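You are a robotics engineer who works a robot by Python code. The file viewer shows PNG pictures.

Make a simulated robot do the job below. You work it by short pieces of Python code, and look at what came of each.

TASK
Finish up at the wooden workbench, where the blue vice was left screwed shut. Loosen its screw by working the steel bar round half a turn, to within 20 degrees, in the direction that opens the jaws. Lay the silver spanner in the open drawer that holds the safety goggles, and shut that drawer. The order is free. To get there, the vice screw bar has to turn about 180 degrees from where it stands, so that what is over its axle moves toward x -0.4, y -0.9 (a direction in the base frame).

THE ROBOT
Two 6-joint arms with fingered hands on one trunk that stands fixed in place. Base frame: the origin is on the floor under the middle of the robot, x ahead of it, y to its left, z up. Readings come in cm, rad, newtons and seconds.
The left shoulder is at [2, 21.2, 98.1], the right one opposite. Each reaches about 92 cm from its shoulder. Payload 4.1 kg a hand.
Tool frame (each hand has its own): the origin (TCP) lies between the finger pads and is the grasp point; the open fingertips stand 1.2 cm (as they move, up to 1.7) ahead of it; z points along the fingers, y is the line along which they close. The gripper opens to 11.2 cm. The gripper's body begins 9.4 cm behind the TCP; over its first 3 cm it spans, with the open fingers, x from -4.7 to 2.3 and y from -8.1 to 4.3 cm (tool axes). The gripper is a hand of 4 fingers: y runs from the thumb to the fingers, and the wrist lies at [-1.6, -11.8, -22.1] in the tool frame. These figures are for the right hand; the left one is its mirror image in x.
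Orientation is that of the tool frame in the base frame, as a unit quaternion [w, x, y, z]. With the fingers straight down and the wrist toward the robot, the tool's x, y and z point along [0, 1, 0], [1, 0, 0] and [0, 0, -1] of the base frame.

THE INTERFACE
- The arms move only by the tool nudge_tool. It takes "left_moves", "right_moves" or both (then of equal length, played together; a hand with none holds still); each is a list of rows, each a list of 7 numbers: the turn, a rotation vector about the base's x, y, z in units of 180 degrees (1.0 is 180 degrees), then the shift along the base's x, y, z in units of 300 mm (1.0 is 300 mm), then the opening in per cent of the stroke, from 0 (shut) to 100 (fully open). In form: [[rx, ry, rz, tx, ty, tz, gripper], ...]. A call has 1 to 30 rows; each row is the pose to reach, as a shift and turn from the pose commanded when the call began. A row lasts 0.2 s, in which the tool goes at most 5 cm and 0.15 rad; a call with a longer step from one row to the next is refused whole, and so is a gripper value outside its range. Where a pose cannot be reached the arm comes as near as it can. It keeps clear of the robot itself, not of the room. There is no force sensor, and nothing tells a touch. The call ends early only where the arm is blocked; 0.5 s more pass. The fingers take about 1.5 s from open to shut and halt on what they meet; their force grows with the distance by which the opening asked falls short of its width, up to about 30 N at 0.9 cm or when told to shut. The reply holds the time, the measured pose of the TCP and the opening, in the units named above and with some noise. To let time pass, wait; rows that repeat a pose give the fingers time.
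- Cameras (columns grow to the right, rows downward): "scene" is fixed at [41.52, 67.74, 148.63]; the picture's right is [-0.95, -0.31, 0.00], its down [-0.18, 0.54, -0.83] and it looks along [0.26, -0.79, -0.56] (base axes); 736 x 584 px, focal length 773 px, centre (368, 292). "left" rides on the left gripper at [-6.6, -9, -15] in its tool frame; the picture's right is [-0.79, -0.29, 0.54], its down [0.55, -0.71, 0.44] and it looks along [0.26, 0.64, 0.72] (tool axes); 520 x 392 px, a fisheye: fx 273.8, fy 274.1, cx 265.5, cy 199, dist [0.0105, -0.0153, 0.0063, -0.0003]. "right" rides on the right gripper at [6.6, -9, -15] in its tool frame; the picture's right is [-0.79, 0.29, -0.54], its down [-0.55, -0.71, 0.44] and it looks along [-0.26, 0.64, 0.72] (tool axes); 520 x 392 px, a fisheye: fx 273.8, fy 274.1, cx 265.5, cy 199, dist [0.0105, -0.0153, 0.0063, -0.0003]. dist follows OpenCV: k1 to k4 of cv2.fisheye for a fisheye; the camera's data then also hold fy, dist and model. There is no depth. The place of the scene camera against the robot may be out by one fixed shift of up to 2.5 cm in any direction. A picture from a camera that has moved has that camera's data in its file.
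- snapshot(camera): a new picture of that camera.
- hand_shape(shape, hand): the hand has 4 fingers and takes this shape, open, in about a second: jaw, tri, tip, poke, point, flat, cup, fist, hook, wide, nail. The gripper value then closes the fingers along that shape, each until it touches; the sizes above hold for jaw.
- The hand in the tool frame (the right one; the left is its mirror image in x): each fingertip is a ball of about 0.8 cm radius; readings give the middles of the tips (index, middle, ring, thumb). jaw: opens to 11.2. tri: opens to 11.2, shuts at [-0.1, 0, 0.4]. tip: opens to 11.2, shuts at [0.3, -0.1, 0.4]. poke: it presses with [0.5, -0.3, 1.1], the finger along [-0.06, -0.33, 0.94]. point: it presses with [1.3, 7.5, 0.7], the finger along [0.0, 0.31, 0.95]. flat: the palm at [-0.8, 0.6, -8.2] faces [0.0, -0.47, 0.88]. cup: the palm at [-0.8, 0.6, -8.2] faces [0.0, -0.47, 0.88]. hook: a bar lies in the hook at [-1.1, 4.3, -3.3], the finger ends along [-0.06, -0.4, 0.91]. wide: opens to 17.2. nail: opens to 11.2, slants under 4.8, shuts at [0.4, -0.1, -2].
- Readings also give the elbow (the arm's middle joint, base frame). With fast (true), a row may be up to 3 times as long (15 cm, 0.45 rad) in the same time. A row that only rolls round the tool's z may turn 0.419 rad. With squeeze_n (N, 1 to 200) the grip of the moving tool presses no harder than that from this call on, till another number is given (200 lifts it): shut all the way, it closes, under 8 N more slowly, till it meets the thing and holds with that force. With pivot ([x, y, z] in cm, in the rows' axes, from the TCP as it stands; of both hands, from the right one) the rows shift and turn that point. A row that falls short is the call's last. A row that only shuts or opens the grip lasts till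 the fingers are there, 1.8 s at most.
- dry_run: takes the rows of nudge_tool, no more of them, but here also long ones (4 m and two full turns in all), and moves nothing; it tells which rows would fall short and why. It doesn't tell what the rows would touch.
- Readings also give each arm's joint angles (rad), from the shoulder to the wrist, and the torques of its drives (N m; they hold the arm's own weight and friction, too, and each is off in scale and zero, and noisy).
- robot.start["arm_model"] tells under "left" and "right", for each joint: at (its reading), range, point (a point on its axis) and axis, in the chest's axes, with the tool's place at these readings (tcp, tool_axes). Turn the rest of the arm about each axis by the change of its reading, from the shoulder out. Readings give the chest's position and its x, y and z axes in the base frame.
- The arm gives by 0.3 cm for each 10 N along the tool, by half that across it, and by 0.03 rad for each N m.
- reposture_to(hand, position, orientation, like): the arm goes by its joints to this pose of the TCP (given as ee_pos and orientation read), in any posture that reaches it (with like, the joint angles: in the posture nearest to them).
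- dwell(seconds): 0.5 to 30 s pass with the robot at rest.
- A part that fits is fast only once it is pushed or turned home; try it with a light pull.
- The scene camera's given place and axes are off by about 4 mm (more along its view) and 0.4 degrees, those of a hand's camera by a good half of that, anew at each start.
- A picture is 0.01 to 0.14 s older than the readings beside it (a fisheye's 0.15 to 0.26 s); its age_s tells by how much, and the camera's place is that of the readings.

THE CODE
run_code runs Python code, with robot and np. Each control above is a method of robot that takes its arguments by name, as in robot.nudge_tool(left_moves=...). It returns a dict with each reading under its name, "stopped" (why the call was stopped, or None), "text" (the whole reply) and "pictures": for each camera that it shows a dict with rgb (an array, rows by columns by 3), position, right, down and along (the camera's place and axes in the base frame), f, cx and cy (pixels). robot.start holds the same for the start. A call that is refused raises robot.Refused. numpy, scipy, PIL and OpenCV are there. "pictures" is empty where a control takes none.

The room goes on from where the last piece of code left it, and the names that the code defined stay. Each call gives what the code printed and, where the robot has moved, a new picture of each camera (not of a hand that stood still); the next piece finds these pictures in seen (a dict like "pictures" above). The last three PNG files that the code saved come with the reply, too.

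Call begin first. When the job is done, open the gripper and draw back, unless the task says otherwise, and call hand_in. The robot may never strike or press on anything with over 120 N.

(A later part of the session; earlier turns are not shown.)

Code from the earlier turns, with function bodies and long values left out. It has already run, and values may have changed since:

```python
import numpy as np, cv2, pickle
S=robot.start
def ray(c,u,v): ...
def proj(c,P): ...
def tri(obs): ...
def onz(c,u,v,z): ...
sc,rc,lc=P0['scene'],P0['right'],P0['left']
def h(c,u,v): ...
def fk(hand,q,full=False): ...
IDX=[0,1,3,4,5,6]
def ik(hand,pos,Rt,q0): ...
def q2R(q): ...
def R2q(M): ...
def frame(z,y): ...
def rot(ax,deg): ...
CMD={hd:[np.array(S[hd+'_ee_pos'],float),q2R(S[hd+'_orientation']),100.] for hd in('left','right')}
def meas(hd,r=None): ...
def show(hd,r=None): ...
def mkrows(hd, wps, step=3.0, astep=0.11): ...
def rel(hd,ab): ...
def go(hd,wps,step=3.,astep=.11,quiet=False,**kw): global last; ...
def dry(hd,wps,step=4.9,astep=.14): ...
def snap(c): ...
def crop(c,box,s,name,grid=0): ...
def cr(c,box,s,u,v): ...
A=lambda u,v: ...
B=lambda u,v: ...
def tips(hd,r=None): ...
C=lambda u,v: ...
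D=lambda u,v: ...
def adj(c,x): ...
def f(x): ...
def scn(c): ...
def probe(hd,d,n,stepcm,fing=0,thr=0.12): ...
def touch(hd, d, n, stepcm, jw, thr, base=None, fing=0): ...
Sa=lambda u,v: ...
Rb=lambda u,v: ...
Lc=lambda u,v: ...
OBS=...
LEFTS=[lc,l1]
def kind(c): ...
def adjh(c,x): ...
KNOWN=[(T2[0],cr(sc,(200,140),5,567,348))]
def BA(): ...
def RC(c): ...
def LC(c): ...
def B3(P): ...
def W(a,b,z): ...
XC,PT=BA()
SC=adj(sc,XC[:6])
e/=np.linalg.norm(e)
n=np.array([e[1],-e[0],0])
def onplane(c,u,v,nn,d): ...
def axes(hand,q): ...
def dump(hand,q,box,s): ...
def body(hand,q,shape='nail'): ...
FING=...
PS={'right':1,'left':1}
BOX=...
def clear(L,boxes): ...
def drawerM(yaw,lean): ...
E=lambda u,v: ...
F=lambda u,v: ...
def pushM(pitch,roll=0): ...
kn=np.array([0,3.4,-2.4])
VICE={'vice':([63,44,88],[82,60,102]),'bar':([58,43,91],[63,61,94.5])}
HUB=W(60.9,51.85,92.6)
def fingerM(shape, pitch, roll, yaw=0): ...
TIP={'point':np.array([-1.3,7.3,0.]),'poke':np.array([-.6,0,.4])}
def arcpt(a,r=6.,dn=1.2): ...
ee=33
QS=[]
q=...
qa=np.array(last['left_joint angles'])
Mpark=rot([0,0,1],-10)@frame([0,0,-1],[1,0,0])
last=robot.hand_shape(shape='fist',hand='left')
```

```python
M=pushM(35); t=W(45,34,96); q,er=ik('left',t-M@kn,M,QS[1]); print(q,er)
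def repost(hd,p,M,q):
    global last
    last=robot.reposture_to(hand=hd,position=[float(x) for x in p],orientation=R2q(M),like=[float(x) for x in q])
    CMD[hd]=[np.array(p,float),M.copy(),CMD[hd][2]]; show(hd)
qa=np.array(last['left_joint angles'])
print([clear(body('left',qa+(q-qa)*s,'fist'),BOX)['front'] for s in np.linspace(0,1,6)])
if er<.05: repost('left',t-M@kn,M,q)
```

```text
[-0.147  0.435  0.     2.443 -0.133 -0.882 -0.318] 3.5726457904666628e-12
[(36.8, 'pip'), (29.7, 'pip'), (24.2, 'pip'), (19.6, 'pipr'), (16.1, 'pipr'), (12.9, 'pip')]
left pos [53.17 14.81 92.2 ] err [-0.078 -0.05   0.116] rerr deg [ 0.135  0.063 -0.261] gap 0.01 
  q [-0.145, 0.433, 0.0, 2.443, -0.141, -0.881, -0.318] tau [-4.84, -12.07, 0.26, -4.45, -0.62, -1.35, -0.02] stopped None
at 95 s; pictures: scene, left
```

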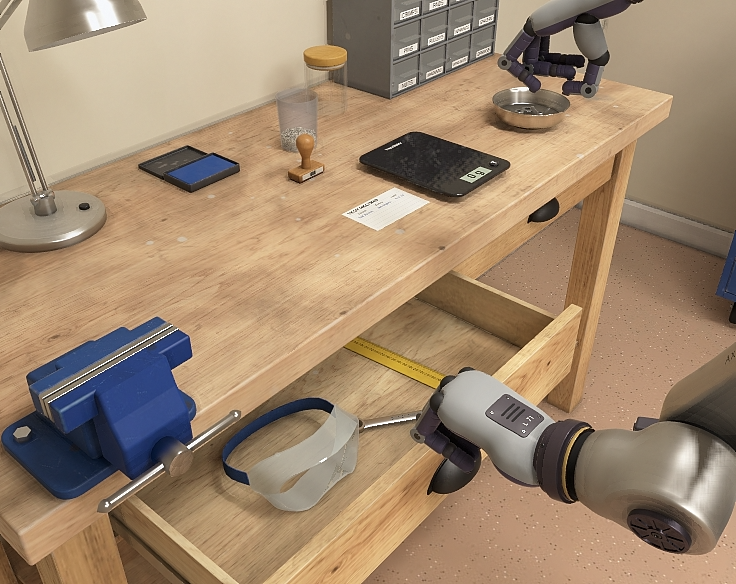

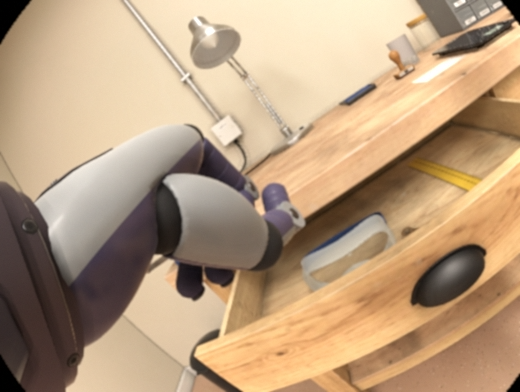

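```python
def kp(a,z,pitch,ee=33): 
    M=pushM(pitch); return (W(a,ee,z)-M@kn,M,None)
wps=[kp(44.5,88,42),kp(44.5,77,52)]
q=last['left_joint angles']
for p,M,g in mkrows('left',wps,4,.15):
    q,er=ik('left',p,M,q); print(q.round(2),round(er,2),clear(body('left',q,'fist'),BOX)['front'])
go('left',wps,step=2)
go('left',[kp(47.5,77,52)],step=1)
go('left',[kp(53.5,77,53)],step=.6)
```

```text
[-0.11  0.54  0.    2.49 -0.17 -1.06 -0.33] 0.0 (10.4, 'pip')
[-0.07  0.65  0.    2.51 -0.21 -1.24 -0.35] 0.0 (8.0, 'pip')
[-0.04  0.76  0.    2.52 -0.26 -1.4  -0.38] 0.0 (5.8, 'pip')
[ 0.03  0.92  0.    2.5  -0.34 -1.57 -0.43] 0.0 (3.5, 'pip')
[ 0.1   1.07  0.    2.44 -0.44 -1.7  -0.49] 0.0 (3.1, 'pip')
[ 0.17  1.21  0.    2.36 -0.54 -1.79 -0.54] 0.0 (3.1, 'pip')
left pos [53.58 13.67 72.91] err [0.059 0.003 0.067] rerr deg [-0.061 -0.121  0.124] gap 0.01 
  q [0.168, 1.206, 0.0, 2.365, -0.539, -1.796, -0.545] tau [-6.39, -16.38, 0.31, 0.11, -0.5, -1.18, 0.08] stopped None
left pos [56.34 12.63 72.87] err [0.044 0.105 0.027] rerr deg [-0.049 -0.049 -0.06 ] gap 0.01 
  q [0.117, 1.206, 0.0, 2.271, -0.48, -1.721, -0.48] tau [-6.13, -17.29, 0.28, 0.12, -0.66, -1.35, 0.03] stopped None
left pos [61.58 10.19 72.92] err [-0.332 -0.025  0.08 ] rerr deg [-0.277 -0.334 -0.43 ] gap 0.01 
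  q [0.047, 1.243, 0.0, 2.07, -0.419, -1.6, -0.393] tau [-6.88, -20.97, 0.28, -4.33, 0.05, -1.61, 0.01] stopped None
at 101 s; pictures: scene, left
```

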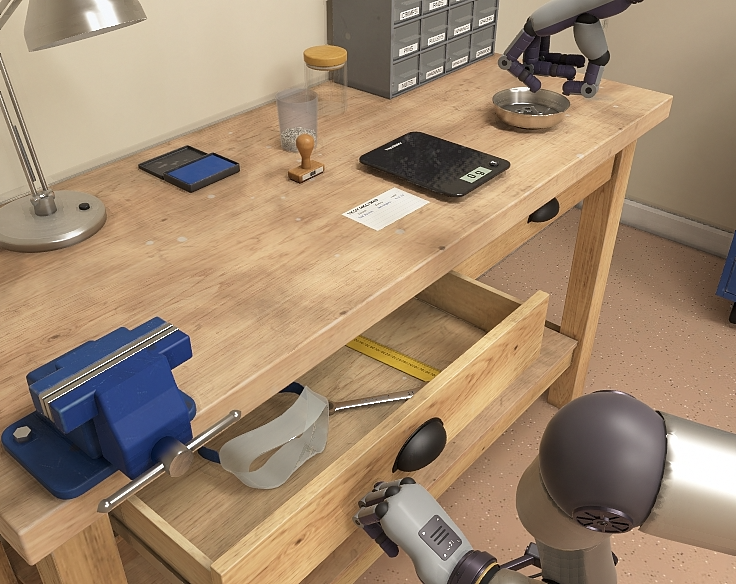

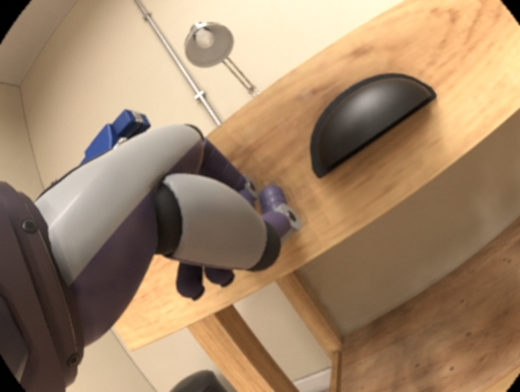

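```python
def force(hd,tau,q):
    # rough force that the hand exerts, from a torque change
    p,M,P=fk(hd,q,True); a=axes(hd,q); J=np.array([np.cross(a[i],p-P[i])/100 for i in IDX])
    return np.linalg.lstsq(J,np.array(tau)[IDX],rcond=None)[0]
print('front',B3(onz(SC,549,295,82.4)), B3(CMD['left'][0]+CMD['left'][1]@kn))
go('left',[kp(62,76.8,55)],step=.8)
go('left',[kp(70,76.5,57)],step=.8)
print(last['left_fingertips'],clear(body('left',last['left_joint angles'],'fist'),{**BOX,**VICE}))
```

```text
front [53.9   -8.772 82.4  ] [53.5 33.  77. ]
left pos [69.59  7.09 72.85] err [-0.317  0.164  0.212] rerr deg [-0.005 -0.42  -0.214] gap 0.01 
  q [-0.021, 1.328, 0.0, 1.733, -0.37, -1.401, -0.295] tau [-8.22, -21.27, 0.28, -5.07, -0.38, -1.2, -0.1] stopped None
left pos [77.21  3.93 72.45] err [-0.23   0.102  0.109] rerr deg [-0.325 -0.354 -0.422] gap 0.01 
  q [-0.065, 1.47, 0.0, 1.323, -0.361, -1.183, -0.199] tau [-8.97, -21.4, 0.27, -5.26, -0.56, -0.47, -0.15] stopped None
[[-0.65, -2.0, -4.81], [1.09, -2.4, -4.95], [2.68, -2.72, -5.71], [-2.31, 1.96, -2.34]] {'top': (3.7, 'palm'), 'front': (-4.3, 'neck'), 'sideR': (30.9, 'wr7.3'), 'sideL': (11.0, 'wr-1'), 'handle': (-3.2, 'wr7.3'), 'vice': (9.5, 'palm'), 'bar': (11.3, 'palm')}
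at 107 s; pictures: scene, left
```

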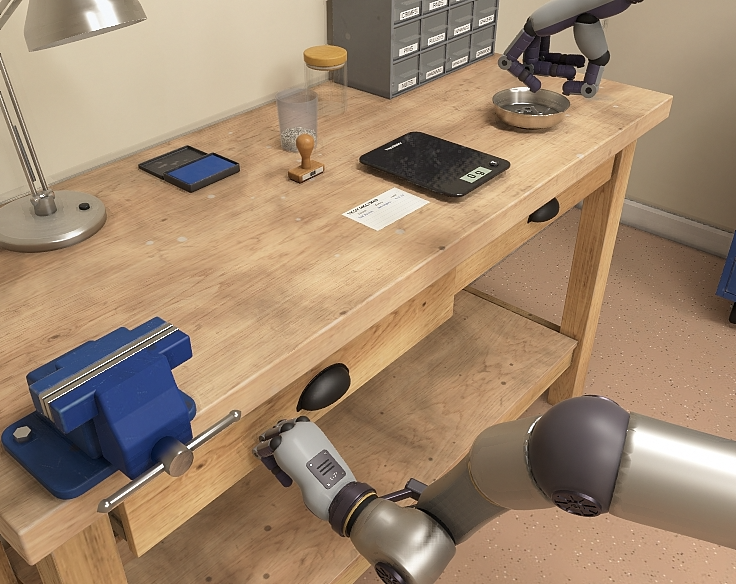

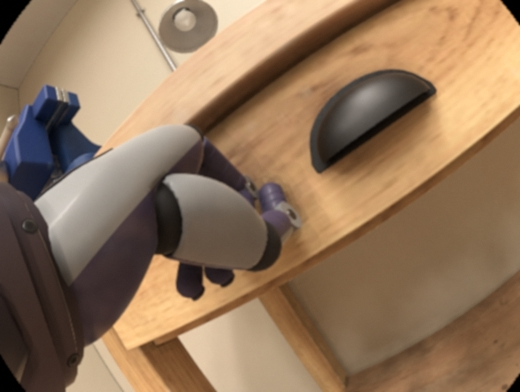

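```python
print('front',B3(onz(SC,453,316,70.95)),B3(onz(SC,136,557,70.95)))
go('left',[kp(72.2,76.3,58)],step=.5)
t0=np.array(last['left_joint torques'])
for i in range(10):
    go('left',[(CMD['left'][0]+.25*n,None,None)],quiet=True)
    p,M=meas('left'); dt=np.array(last['left_joint torques'])-t0; F_=force('left',dt,last['left_joint angles'])
    print(i,'cmd %.2f meas %.2f'%(B3(CMD['left'][0]+CMD['left'][1]@kn)[0],B3(p+M@kn)[0]),dt,B3(F_))
    if B3(F_)[0]>9: break
```

```text
front [69.939 -8.646 70.95 ] [70.505 53.469 70.95 ]
left pos [79.33  3.11 72.41] err [-0.211  0.147  0.265] rerr deg [-0.341 -0.315 -0.368] gap 0.01 
  q [-0.072, 1.531, 0.0, 1.173, -0.374, -1.115, -0.162] tau [-9.47, -21.33, 0.26, -5.73, -0.7, -0.4, -0.14] stopped None
0 cmd 72.45 meas 72.12 [-0.04  0.13  0.01 -0.28 -0.41  0.    0.08] [ 1.821  0.083 -0.568]
1 cmd 72.70 meas 72.51 [-0.79  0.16  0.   -0.07 -0.27 -0.03  0.08] [ 1.125 -0.851 -0.055]
2 cmd 72.95 meas 72.65 [-0.84  0.06  0.02 -0.05 -0.29 -0.02  0.07] [ 0.872 -0.917  0.133]
3 cmd 73.20 meas 72.98 [-0.86 -1.39  0.04 -0.02 -0.56 -0.22  0.08] [-3.526 -1.146  2.975]
4 cmd 73.45 meas 72.96 [-2.24 -1.54  0.   -1.66 -0.55 -0.27  0.08] [ 7.757 -0.792  0.519]
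5 cmd 73.70 meas 73.08 [-2.54 -4.18  0.02 -3.6  -0.54 -0.53  0.11] [13.809  0.911  1.601]
at 111 s; pictures: scene, left
```

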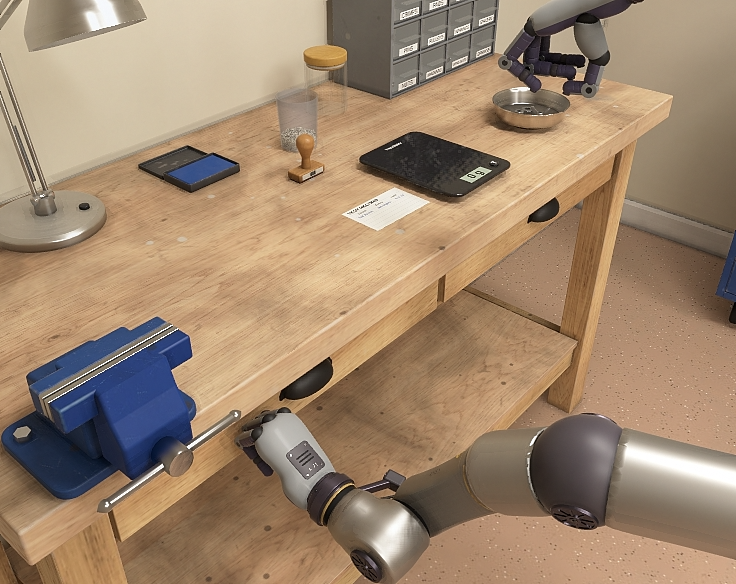

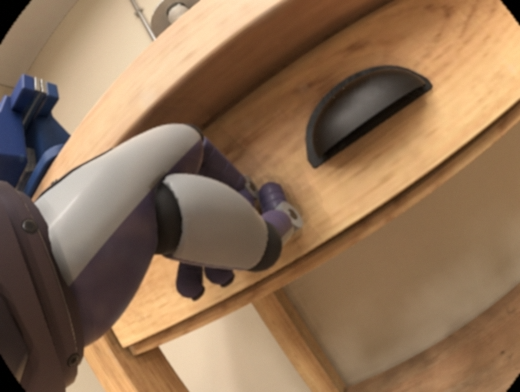

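```python
go('left',[kp(66,76.5,57),kp(53,77,53)],step=1.8,quiet=True)
s12=snap('scene'); crop(s12,(380,230,520,340),7,'a.png'); crop(s12,(0,300,260,584),4,'b.png')
go('left',[kp(50,94,50,40)],step=2.5)
last=robot.hand_shape(shape='point',hand='left'); print(last['left_fingertips'])
```

```text
left pos [61.06 18.3  90.02] err [-0.077  0.197  0.167] rerr deg [-0.251  0.026 -0.267] gap 0.01 
  q [0.075, 0.684, 0.0, 2.279, -0.45, -1.227, -0.246] tau [-5.15, -15.63, 0.31, -3.52, -0.72, -1.52, 0.0] stopped None
[[-1.31, 7.27, -0.14], [1.19, -2.34, -4.32], [2.65, -2.56, -4.99], [-2.03, 3.6, -2.89]]
at 118 s; pictures: scene, left, a.png, b.png
```

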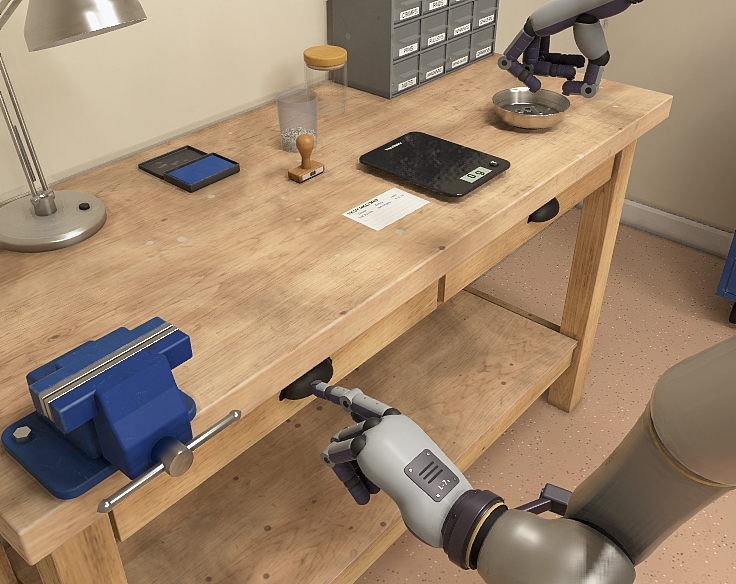

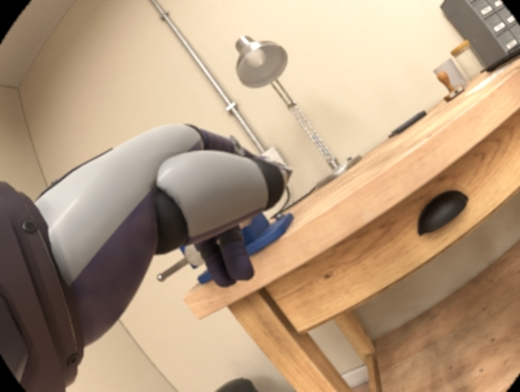

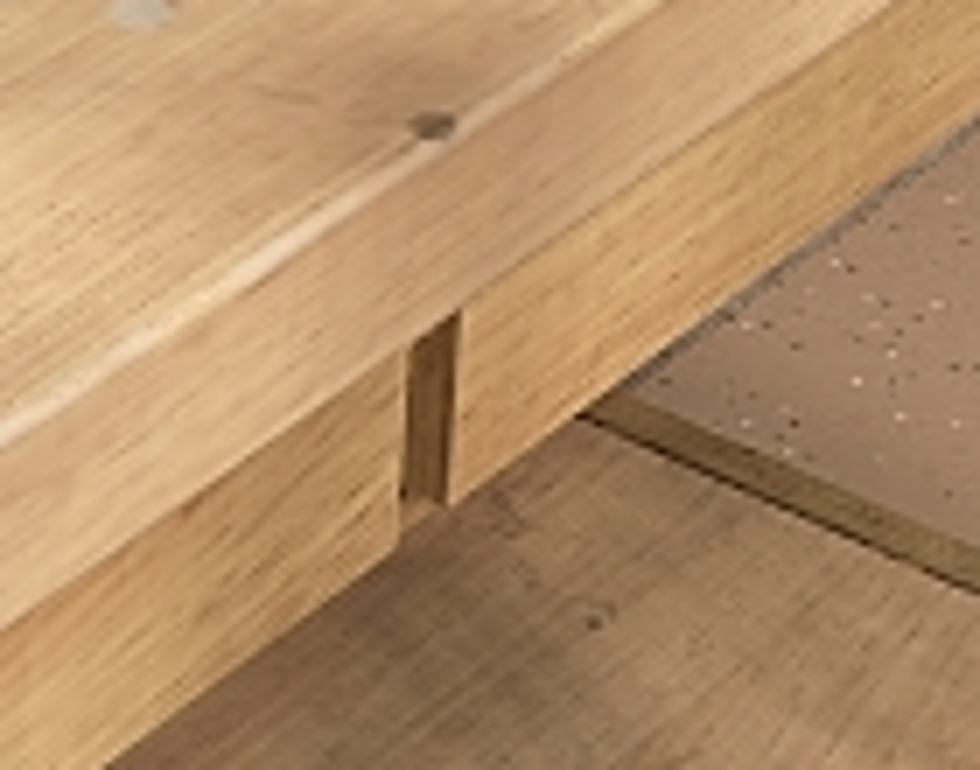

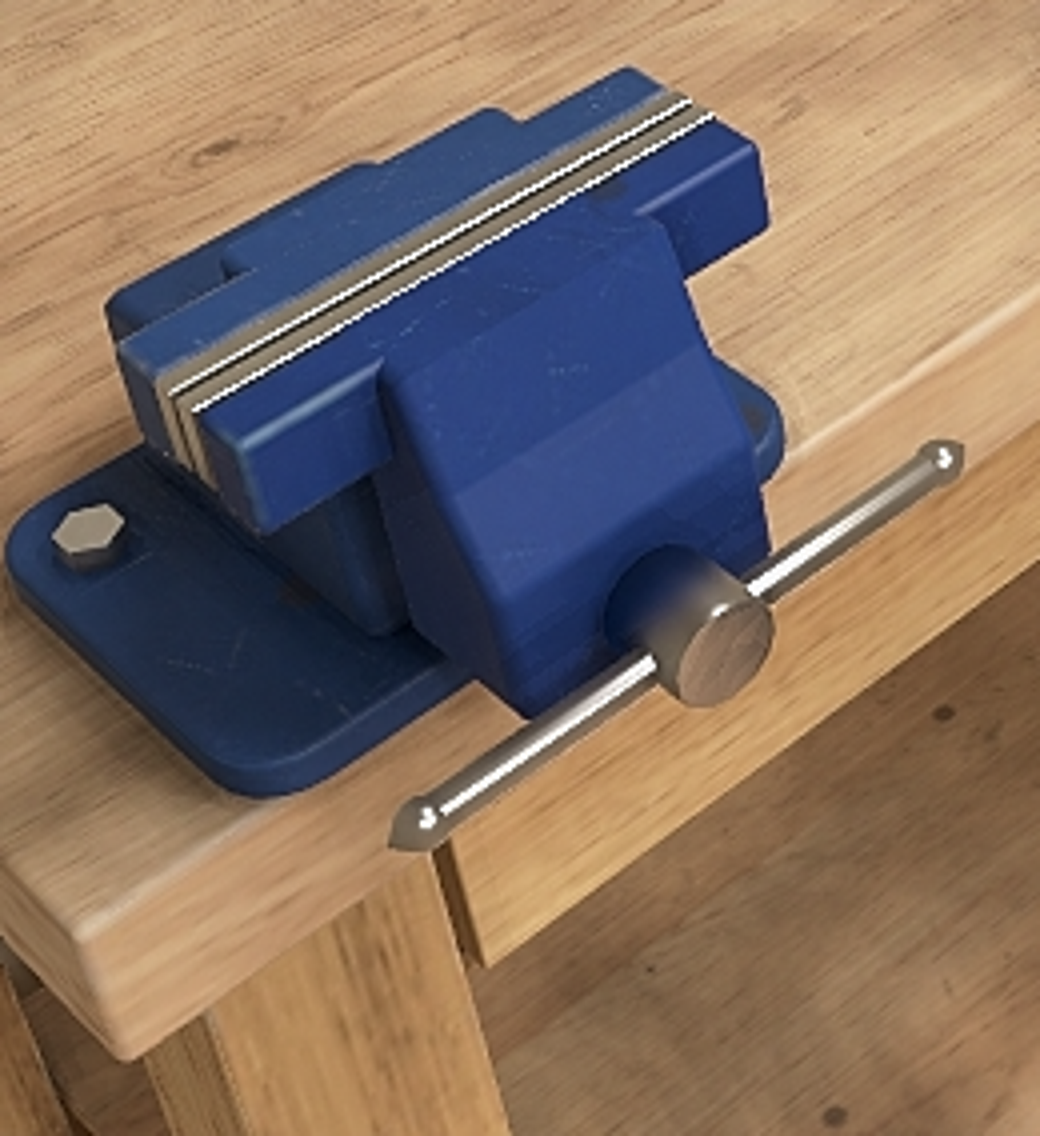

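```python
S12=s12
TIP['point']=np.array([-1.31,7.27,-.14])
FING['point']=[('pipm',-1.1,3.4,-3.8,1.1),('pipr',-3.3,3,-4,1.1),('th',2.5,-1,-4,1.6),('tht',2.03,3.6,-2.89,.8),('ipip',1.3,5.8,-4.5,1.1)]
Mv=fingerM('point',20,0)
t=W(53,63,101); q,er=ik('left',t-Mv@TIP['point'],Mv,last['left_joint angles']); print(q,er,clear(body('left',q,'point'),{**VICE,'top':BOX['top']}))
go('left',[(W(52,50,100)-Mv@TIP['point'],Mv,None),(t-Mv@TIP['point'],Mv,None)],step=2.5)
```

```text
[ 0.51   0.716  0.     1.662 -1.131 -0.994  0.359] 1.4952605191822343e-14 {'vice': (13.6, 'ipip'), 'bar': (10.1, 'tht'), 'top': (21.8, 'tht')}
left pos [69.32 40.99 95.05] err [-0.123  0.017 -0.135] rerr deg [-0.106  0.221 -0.03 ] gap 10.56 
  q [0.513, 0.712, 0.0, 1.667, -1.134, -0.993, 0.361] tau [-6.61, -20.75, 0.3, -5.62, 0.02, -1.5, 0.0] stopped None
at 120 s; pictures: scene, left
```

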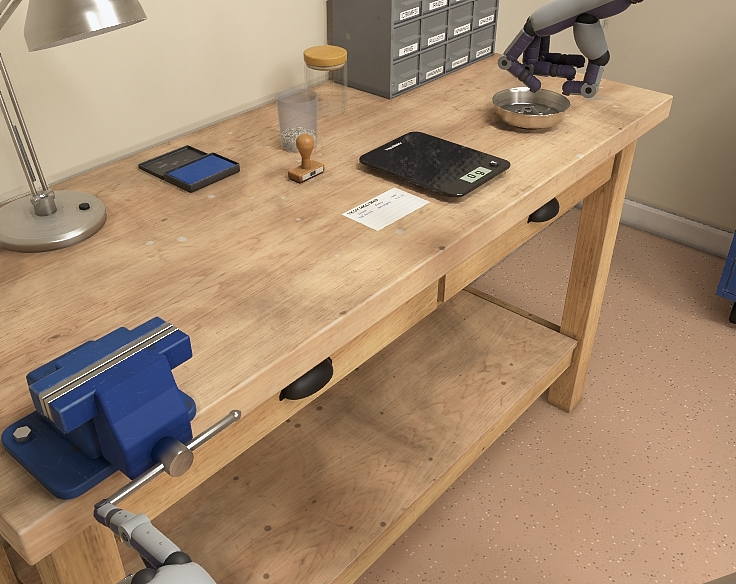

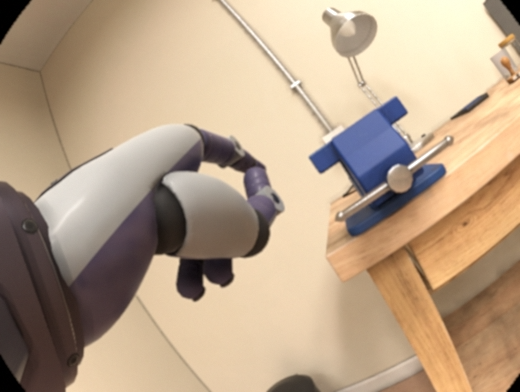

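```python
V13=dict(seen); l13=V13['left']; T13=tips('left'); print(last['left_fingertips'],T13)
crop(l13,(300,80,480,260),6,'a.png'); crop(V13['scene'],(60,390,260,584),5,'b.png')
print((proj(SC,T13[0])-[60,390]+.5)*5)
for k in('barR','barL','hub'): print(k,(proj(LC(l13),PT[k])-[300,80]+.5)*6)
```

```text
[[-1.28, 7.21, -0.16], [1.14, -2.42, -4.98], [2.68, -2.8, -5.76], [-1.82, 3.41, -2.98]] [[ 72.842  38.174 100.822]
 [ 64.753  44.109  96.221]
 [ 64.555  45.856  96.399]
 [ 68.414  39.41   99.578]]
[224.418 643.709]
barR [914.639 347.567]
barL [272.484 831.064]
hub [618.054 581.244]
at 120 s; pictures: a.png, b.png
```

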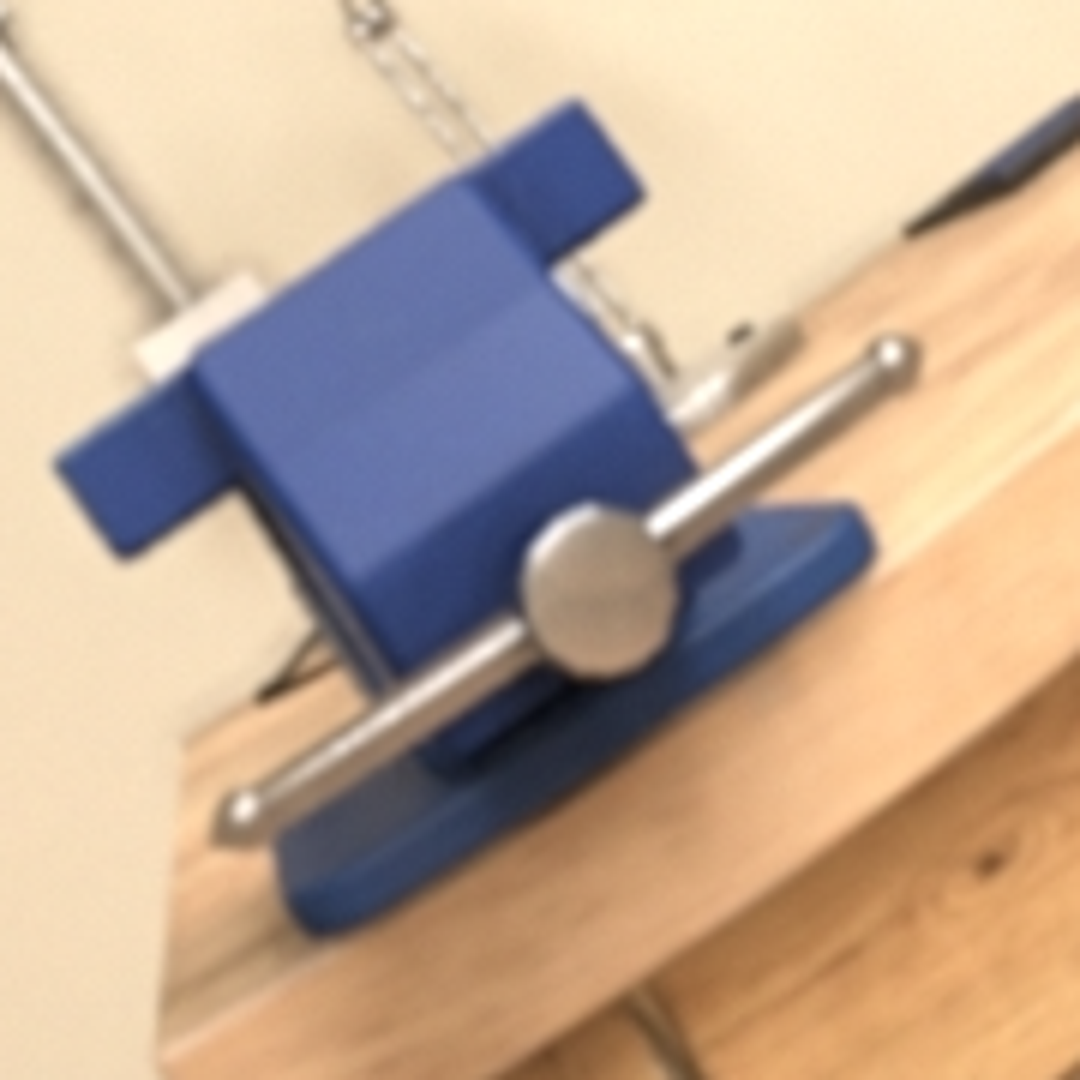

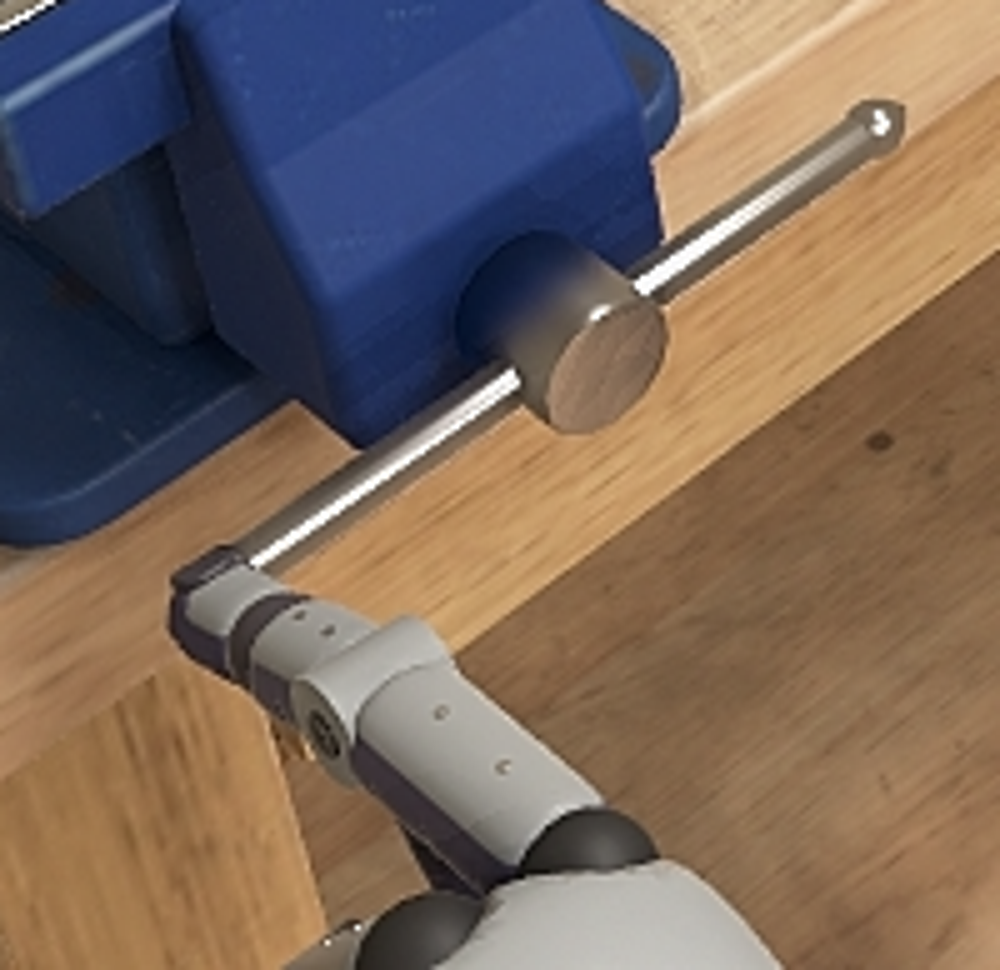

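```python
LEFTS.append(l13); La=lambda u,v:cr(l13,(300,80),6,u,v); Sb=lambda u,v:cr(sc,(0,300),4,u,v)
OBS['barR'][0]=Sb(941,461); OBS['barL'][0]=Sb(417,824); OBS['hub'][0]=Sb(727,653)
OBS['barR'].append(La(893,363)); OBS['barL'].append(La(243,816)); OBS['hub'].append(La(601,591))
OBS['jawR']=[Sb(768,222),La(648,195)]; OBS['jawL']=[Sb(262,535),La(122,562)]
KNOWN.append((T13[0],cr(sc,(60,390),5,212,612)))
XC,PT=BA(); SC=adj(sc,XC[:6])
for k in('barR','barL','hub','jawR','jawL'): print(k,B3(PT[k]))
bR,bL=PT['barR'],PT['barL']; d=B3(bL-bR); print('len',np.linalg.norm(d),'tilt',np.degrees(np.arctan2(d[2],d[1])),B3((bR+bL)/2))
```

```text
cams [ 1.552  0.274 -2.218 -0.001  0.006  0.   ] [-0.078 -0.01  -0.155 -0.005  0.004 -0.   ] [ 0.188  0.137 -0.358 -0.008 -0.001 -0.   ] rms 0.6763416051531176 3.142265416808062
barR [60.709 44.46  92.559]
barL [60.73  59.592 92.561]
hub [59.557 52.046 92.602]
jawR [65.707 45.067 97.887]
jawL [65.541 59.144 97.838]
len 15.131272922507836 tilt 0.007943946856543233 [60.72  52.026 92.56 ]
at 120 s; pictures: none, as the robot has not moved
```

```python
HUB=W(60.72,52.03,92.58); Mv=fingerM('point',14,0); FD=np.array([0,.31,.95])
XP=np.array([-1.29,7.22,-.15])-1.1*FD
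def ap(a,r=5.8,dn=0.,M=None):
    M=Mv if M is None else M
    return (HUB+rot(n,a)@(-r*e)+dn*n-M@XP,M,None)
q=last['left_joint angles']
for a in range(-30,200,30):
    q,er=ik('left',ap(a)[0],Mv,q); print(a,q.round(2),round(er,2),clear(body('left',q,'point'),{'top':BOX['top'],'vice':([62.7,48.5,89],[82,55.5,101])}))
go('left',[ap(-28,5.8,-6)],step=2.5,quiet=True)
go('left',[ap(-25,5.8,0)],step=1.)
print(last['left_fingertips'],B3(tips('left')[0]))
crop(snap('scene'),(100,340,340,540),5,'b.png')
```

```text
-30 [ 0.19  0.9   0.    1.83 -0.64 -1.19 -0.08] 0.0 {'top': (10.9, 'tht'), 'vice': (4.5, 'ipip')}
0 [ 0.2   0.96  0.    1.83 -0.63 -1.23 -0.12] 0.0 {'top': (9.9, 'tht'), 'vice': (4.7, 'ipip')}
30 [ 0.23  1.03  0.    1.78 -0.66 -1.26 -0.12] 0.0 {'top': (9.6, 'tht'), 'vice': (4.5, 'ipip')}
60 [ 0.28  1.08  0.    1.7  -0.72 -1.25 -0.09] 0.0 {'top': (9.5, 'ipip'), 'vice': (4.3, 'ipip')}
90 [ 0.33  1.11  0.    1.61 -0.78 -1.22 -0.03] 0.0 {'top': (9.5, 'ipip'), 'vice': (4.4, 'ipip')}
120 [ 0.37  1.12  0.    1.53 -0.84 -1.17  0.04] 0.0 {'top': (9.5, 'ipip'), 'vice': (4.3, 'ipip')}
150 [ 0.38  1.09  0.    1.48 -0.89 -1.13  0.11] 0.0 {'top': (9.6, 'tht'), 'vice': (4.5, 'ipip')}
180 [ 0.38  1.03  0.    1.49 -0.9  -1.1   0.15] 0.0 {'top': (9.9, 'tht'), 'vice': (4.6, 'tht')}
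left pos [72.05 22.42 88.64] err [0.045 0.069 0.076] rerr deg [-0.058  0.263  0.018] gap 10.56 
  q [0.188, 0.913, 0.0, 1.831, -0.634, -1.192, -0.087] tau [-7.25, -20.32, 0.32, -4.34, -0.48, -1.6, -0.02] stopped None
[[-1.28, 7.21, -0.16], [1.14, -2.42, -4.98], [2.68, -2.8, -5.76], [-1.82, 3.41, -2.98]] [61.813 46.882 94.828]
at 124 s; pictures: scene, left, b.png
```

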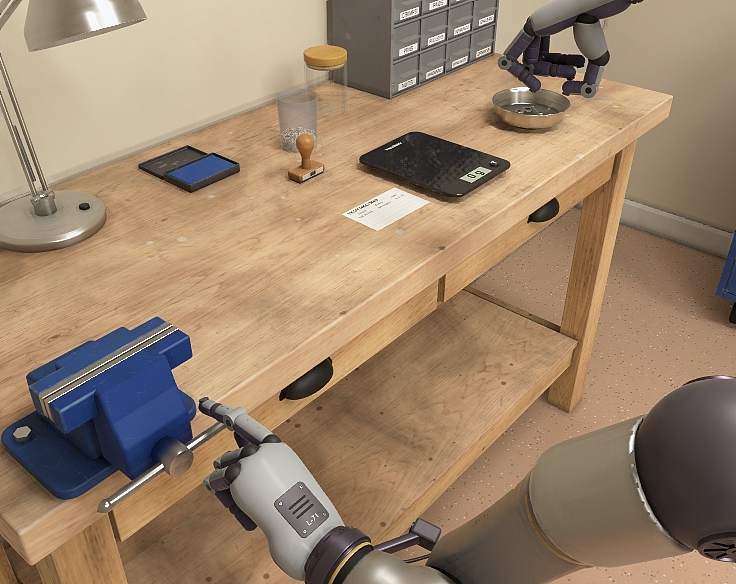

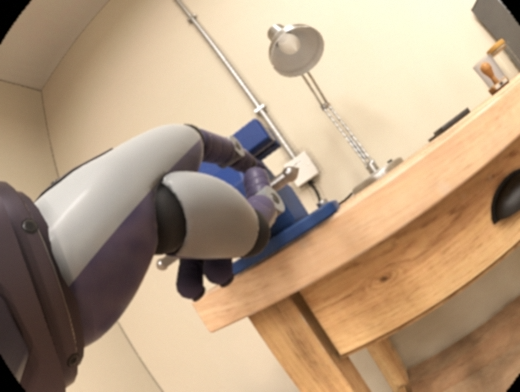

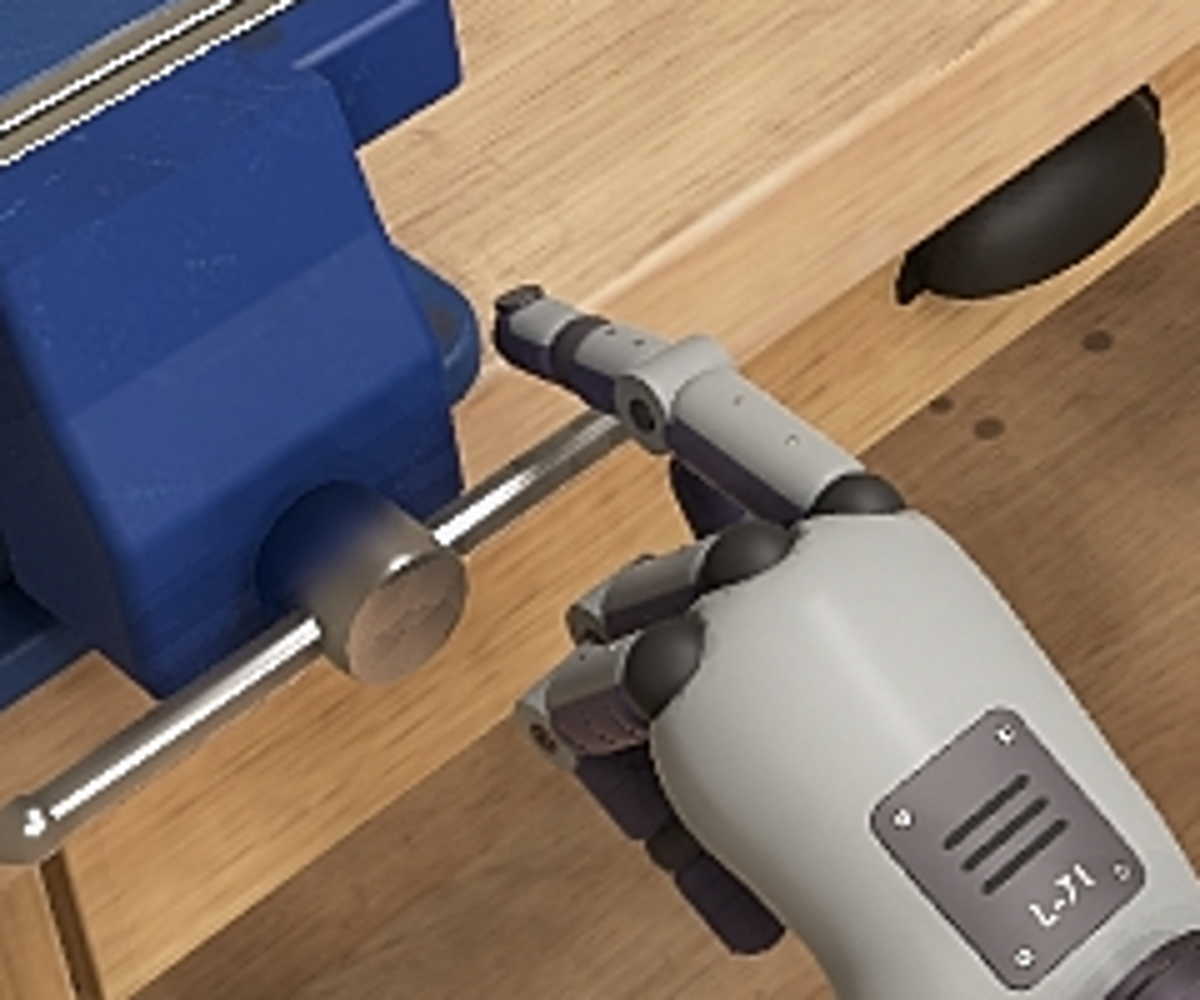

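```python
go('left',[ap(-18,5.9,.2)],step=.5,quiet=True)
t0=np.array(last['left_joint torques'])
def arcsteps(angles,r=5.9,dn=.2,fmax=25):
    for a in angles:
        go('left',[ap(a,r,dn)],step=.5,quiet=True)
        p,M=meas('left'); dt=np.array(last['left_joint torques'])-t0
        F_=force('left',dt,last['left_joint angles']); tp=B3(tips('left')[0]-HUB)
        print(a,'err',B3(p-CMD['left'][0]).round(2),'tip',tp.round(2),'ang %.1f'%np.degrees(np.arctan2(-tp[2],-tp[1])),last['left_fingertips'][0],'dt',dt.round(1),'F',B3(F_).round(1))
        if np.linalg.norm(F_)>fmax or last['stopped']: break
arcsteps([-14,-11,-8,-5,-2,1,4])
crop(snap('scene'),(60,340,300,540),5,'b.png')
```

```text
-14 err [ 0.1   0.03 -0.  ] tip [ 1.37 -5.66  1.15] ang -11.5 [-1.28, 7.21, -0.16] dt [-0.7  0.1 -0.1 -0.3  0.  -0.  -0. ] F [ 2.  -0.2 -0.1]
-11 err [ 0.07 -0.01 -0.06] tip [ 1.45 -5.76  0.79] ang -7.8 [-1.27, 7.26, -0.06] dt [-0.4  0.3  0.   0.2  0.   0.2 -0. ] F [ 0.4 -0.6 -0.2]
-8 err [-0.01 -0.05  0.13] tip [ 1.41 -5.85  0.84] ang -8.2 [-1.27, 7.43, -0.1] dt [-0.7  1.8  0.   0.5  0.   0.6 -0.1] F [ 2.7 -0.7 -2.5]
-5 err [0.1  0.04 0.05] tip [ 1.42 -5.81  0.26] ang -2.6 [-1.29, 7.21, -0.08] dt [ 0.3  1.3 -0.   0.5  0.2  0.7 -0.1] F [ 0.9  0.1 -2.2]
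-2 err [-0.01 -0.02 -0.04] tip [ 1.32 -5.89 -0.14] ang 1.4 [-1.29, 7.21, -0.08] dt [ 0.2  0.8 -0.   0.5  0.1  0.6 -0. ] F [-0.1 -0.2 -1.3]
1 err [-0.06  0.04  0.12] tip [ 1.3  -5.81 -0.63] ang 6.2 [-1.27, 6.94, 0.12] dt [-0.1  1.   0.   0.7  0.1  0.6  0. ] F [ 0.2 -0.6 -1.5]
4 err [0.03 0.11 0.04] tip [ 1.32 -5.78 -0.69] ang 6.8 [-1.31, 7.18, -0.13] dt [-0.1 -0.3  0.   0.5  0.1  0.3 -0. ] F [-2.2 -0.8  0.6]
at 129 s; pictures: scene, left, b.png
```

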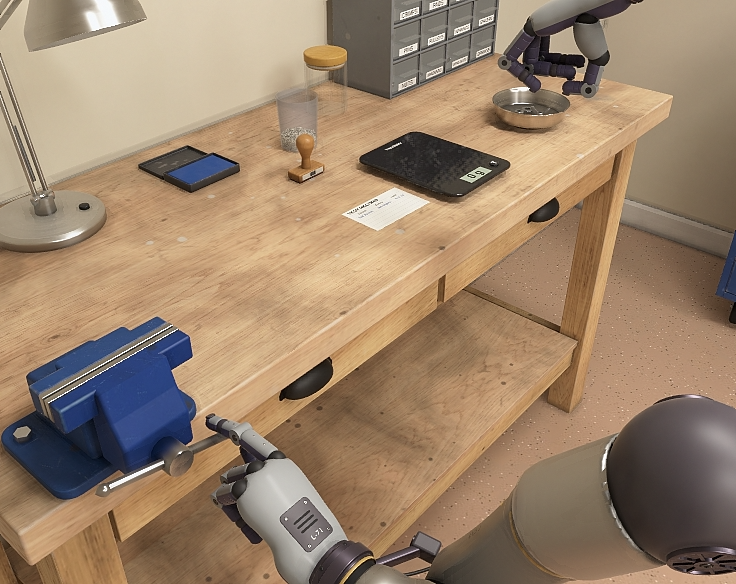

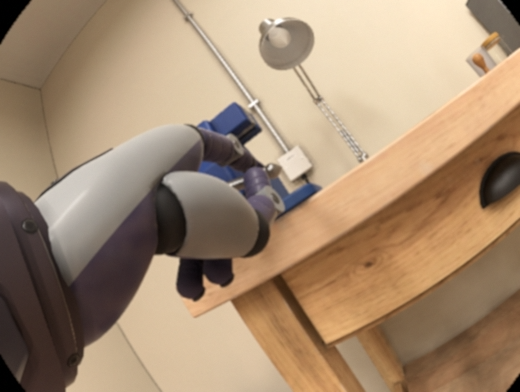

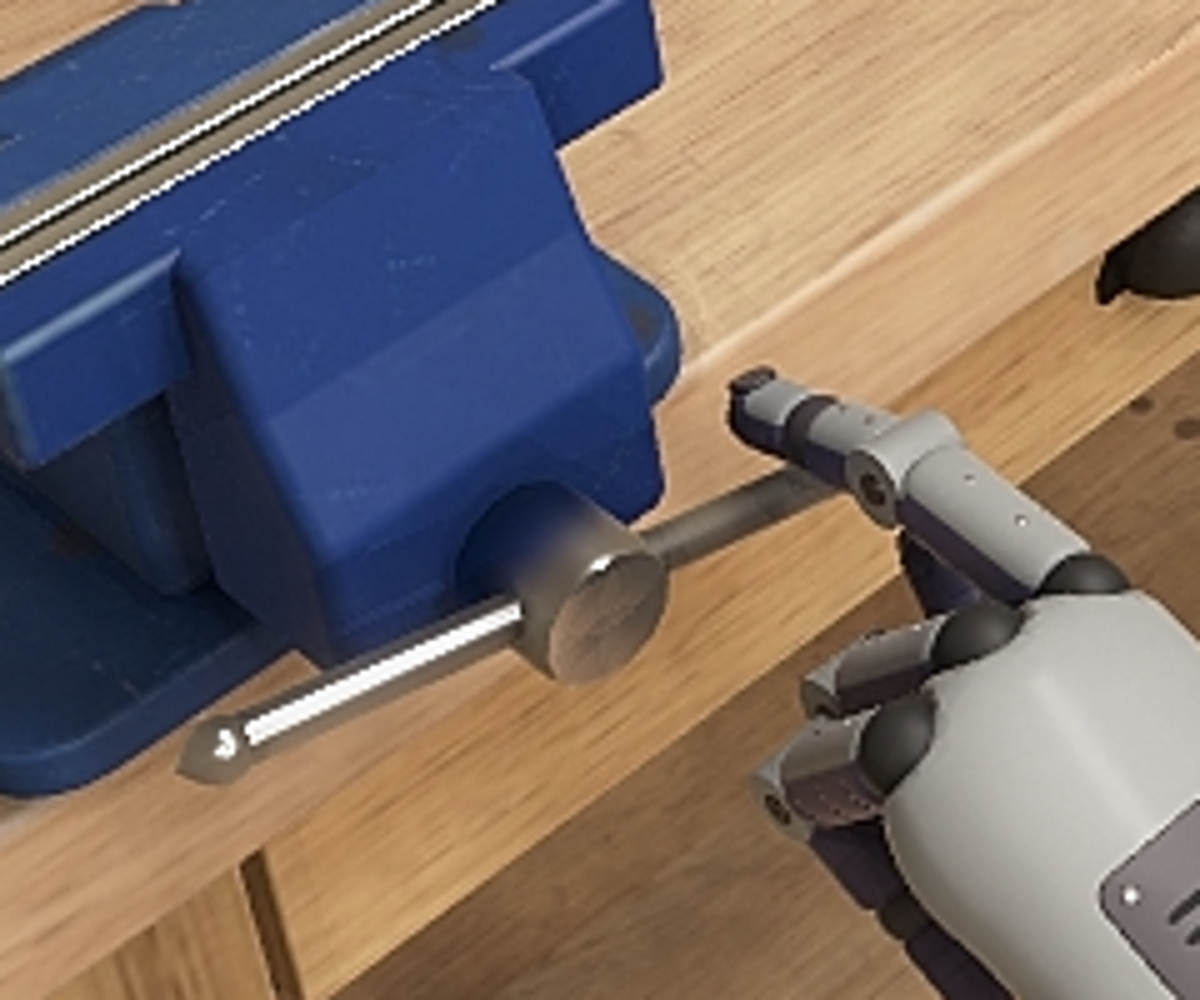

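```python
def barang(u,v,dn=0):
    P=B3(onplane(SC,u,v,n,60.72+dn)-HUB); return np.degrees(np.arctan2(P[2],P[1])),np.hypot(P[1],P[2])
print(barang(*cr(0,(60,340),5,216,751)[1:]))
def arc(a0,a1,r=5.9,dn=.2):
    k=int(np.ceil(abs(a1-a0)/4)); go('left',[ap(a,r,dn) for a in np.linspace(a0,a1,k+1)[1:]],step=1,quiet=True); arcsteps([a1],r,dn)
arc(4,30); arc(30,55); arc(55,80)
crop(snap('scene'),(20,330,260,570),5,'b.png')
```

```text
(np.float64(13.535487339243751), np.float64(7.490539911189517))
30 err [0.02 0.04 0.12] tip [ 1.36 -5.06 -3.5 ] ang 34.7 [-1.31, 6.91, 0.11] dt [ 0.3  0.1 -0.   0.7  0.3  0.6 -0. ] F [-2.  -0.4 -0.2]
55 err [-0.02 -0.08 -0.16] tip [ 1.3  -3.52 -5.34] ang 56.6 [-1.34, 7.18, -0.07] dt [-0.2 -1.7  0.   0.4  0.2  0.   0. ] F [-4.1 -1.2  2.8]
80 err [-0.01 -0.09 -0.04] tip [ 1.31 -1.2  -6.2 ] ang 79.1 [-1.34, 7.18, -0.07] dt [ 0.4 -1.8  0.   0.1  0.5  0.2  0. ] F [-3.2  0.1  2.2]
at 136 s; pictures: scene, left, b.png
```

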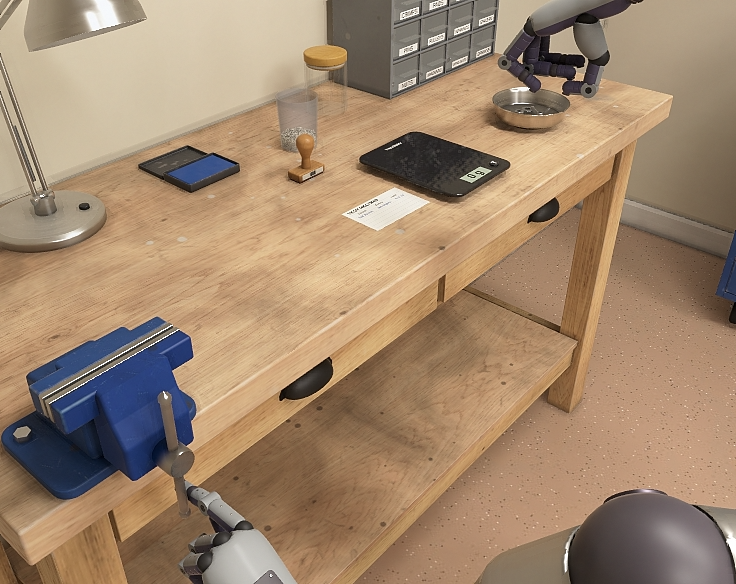

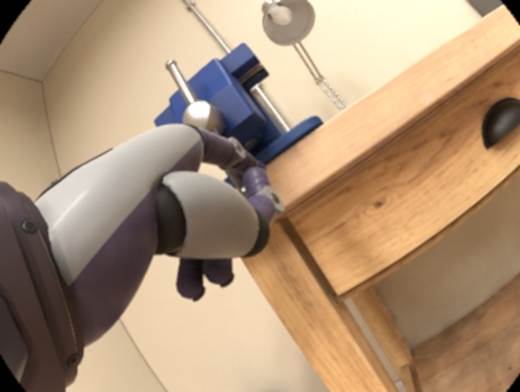

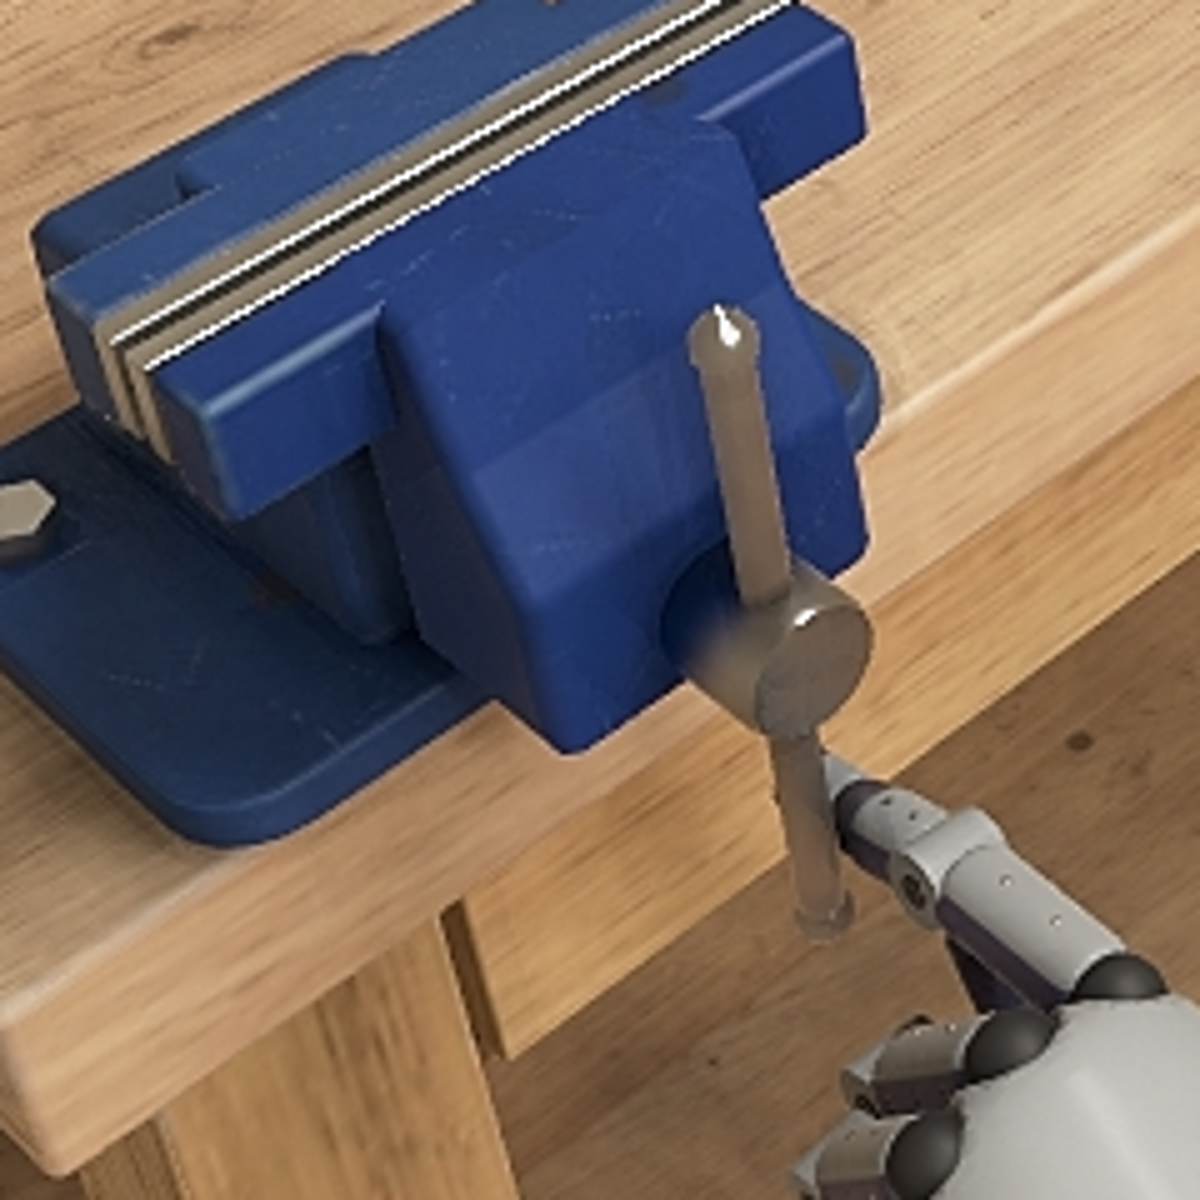

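```python
print(barang(*cr(0,(20,330),5,724,342)[1:],dn=-.1))
arc(80,110,5.8,.25); arc(110,135,5.8,.25); arc(135,158,5.8,.25)
crop(snap('scene'),(20,330,260,570),5,'b.png')
```

```text
(np.float64(91.24240974767298), np.float64(7.33311002677811))
110 err [-0.07 -0.01  0.02] tip [ 1.38  1.94 -5.85] ang 108.3 [-1.3, 7.17, 0.02] dt [ 0.  -2.6  0.  -0.8  0.5 -0.1  0.1] F [-0.9  1.   2.9]
135 err [ 0.12  0.01 -0.06] tip [ 1.44  4.04 -4.42] ang 132.4 [-1.35, 7.23, -0.16] dt [-1.  -3.5 -0.  -1.1  0.3 -0.4  0.1] F [-1.1 -0.2  4.7]
158 err [-0.01  0.02 -0.09] tip [ 1.3   5.37 -2.32] ang 156.6 [-1.32, 7.39, -0.26] dt [-2.  -3.5  0.1 -1.4  0.  -0.5  0.1] F [ 0.7 -0.5  4.9]
at 143 s; pictures: scene, left, b.png
```

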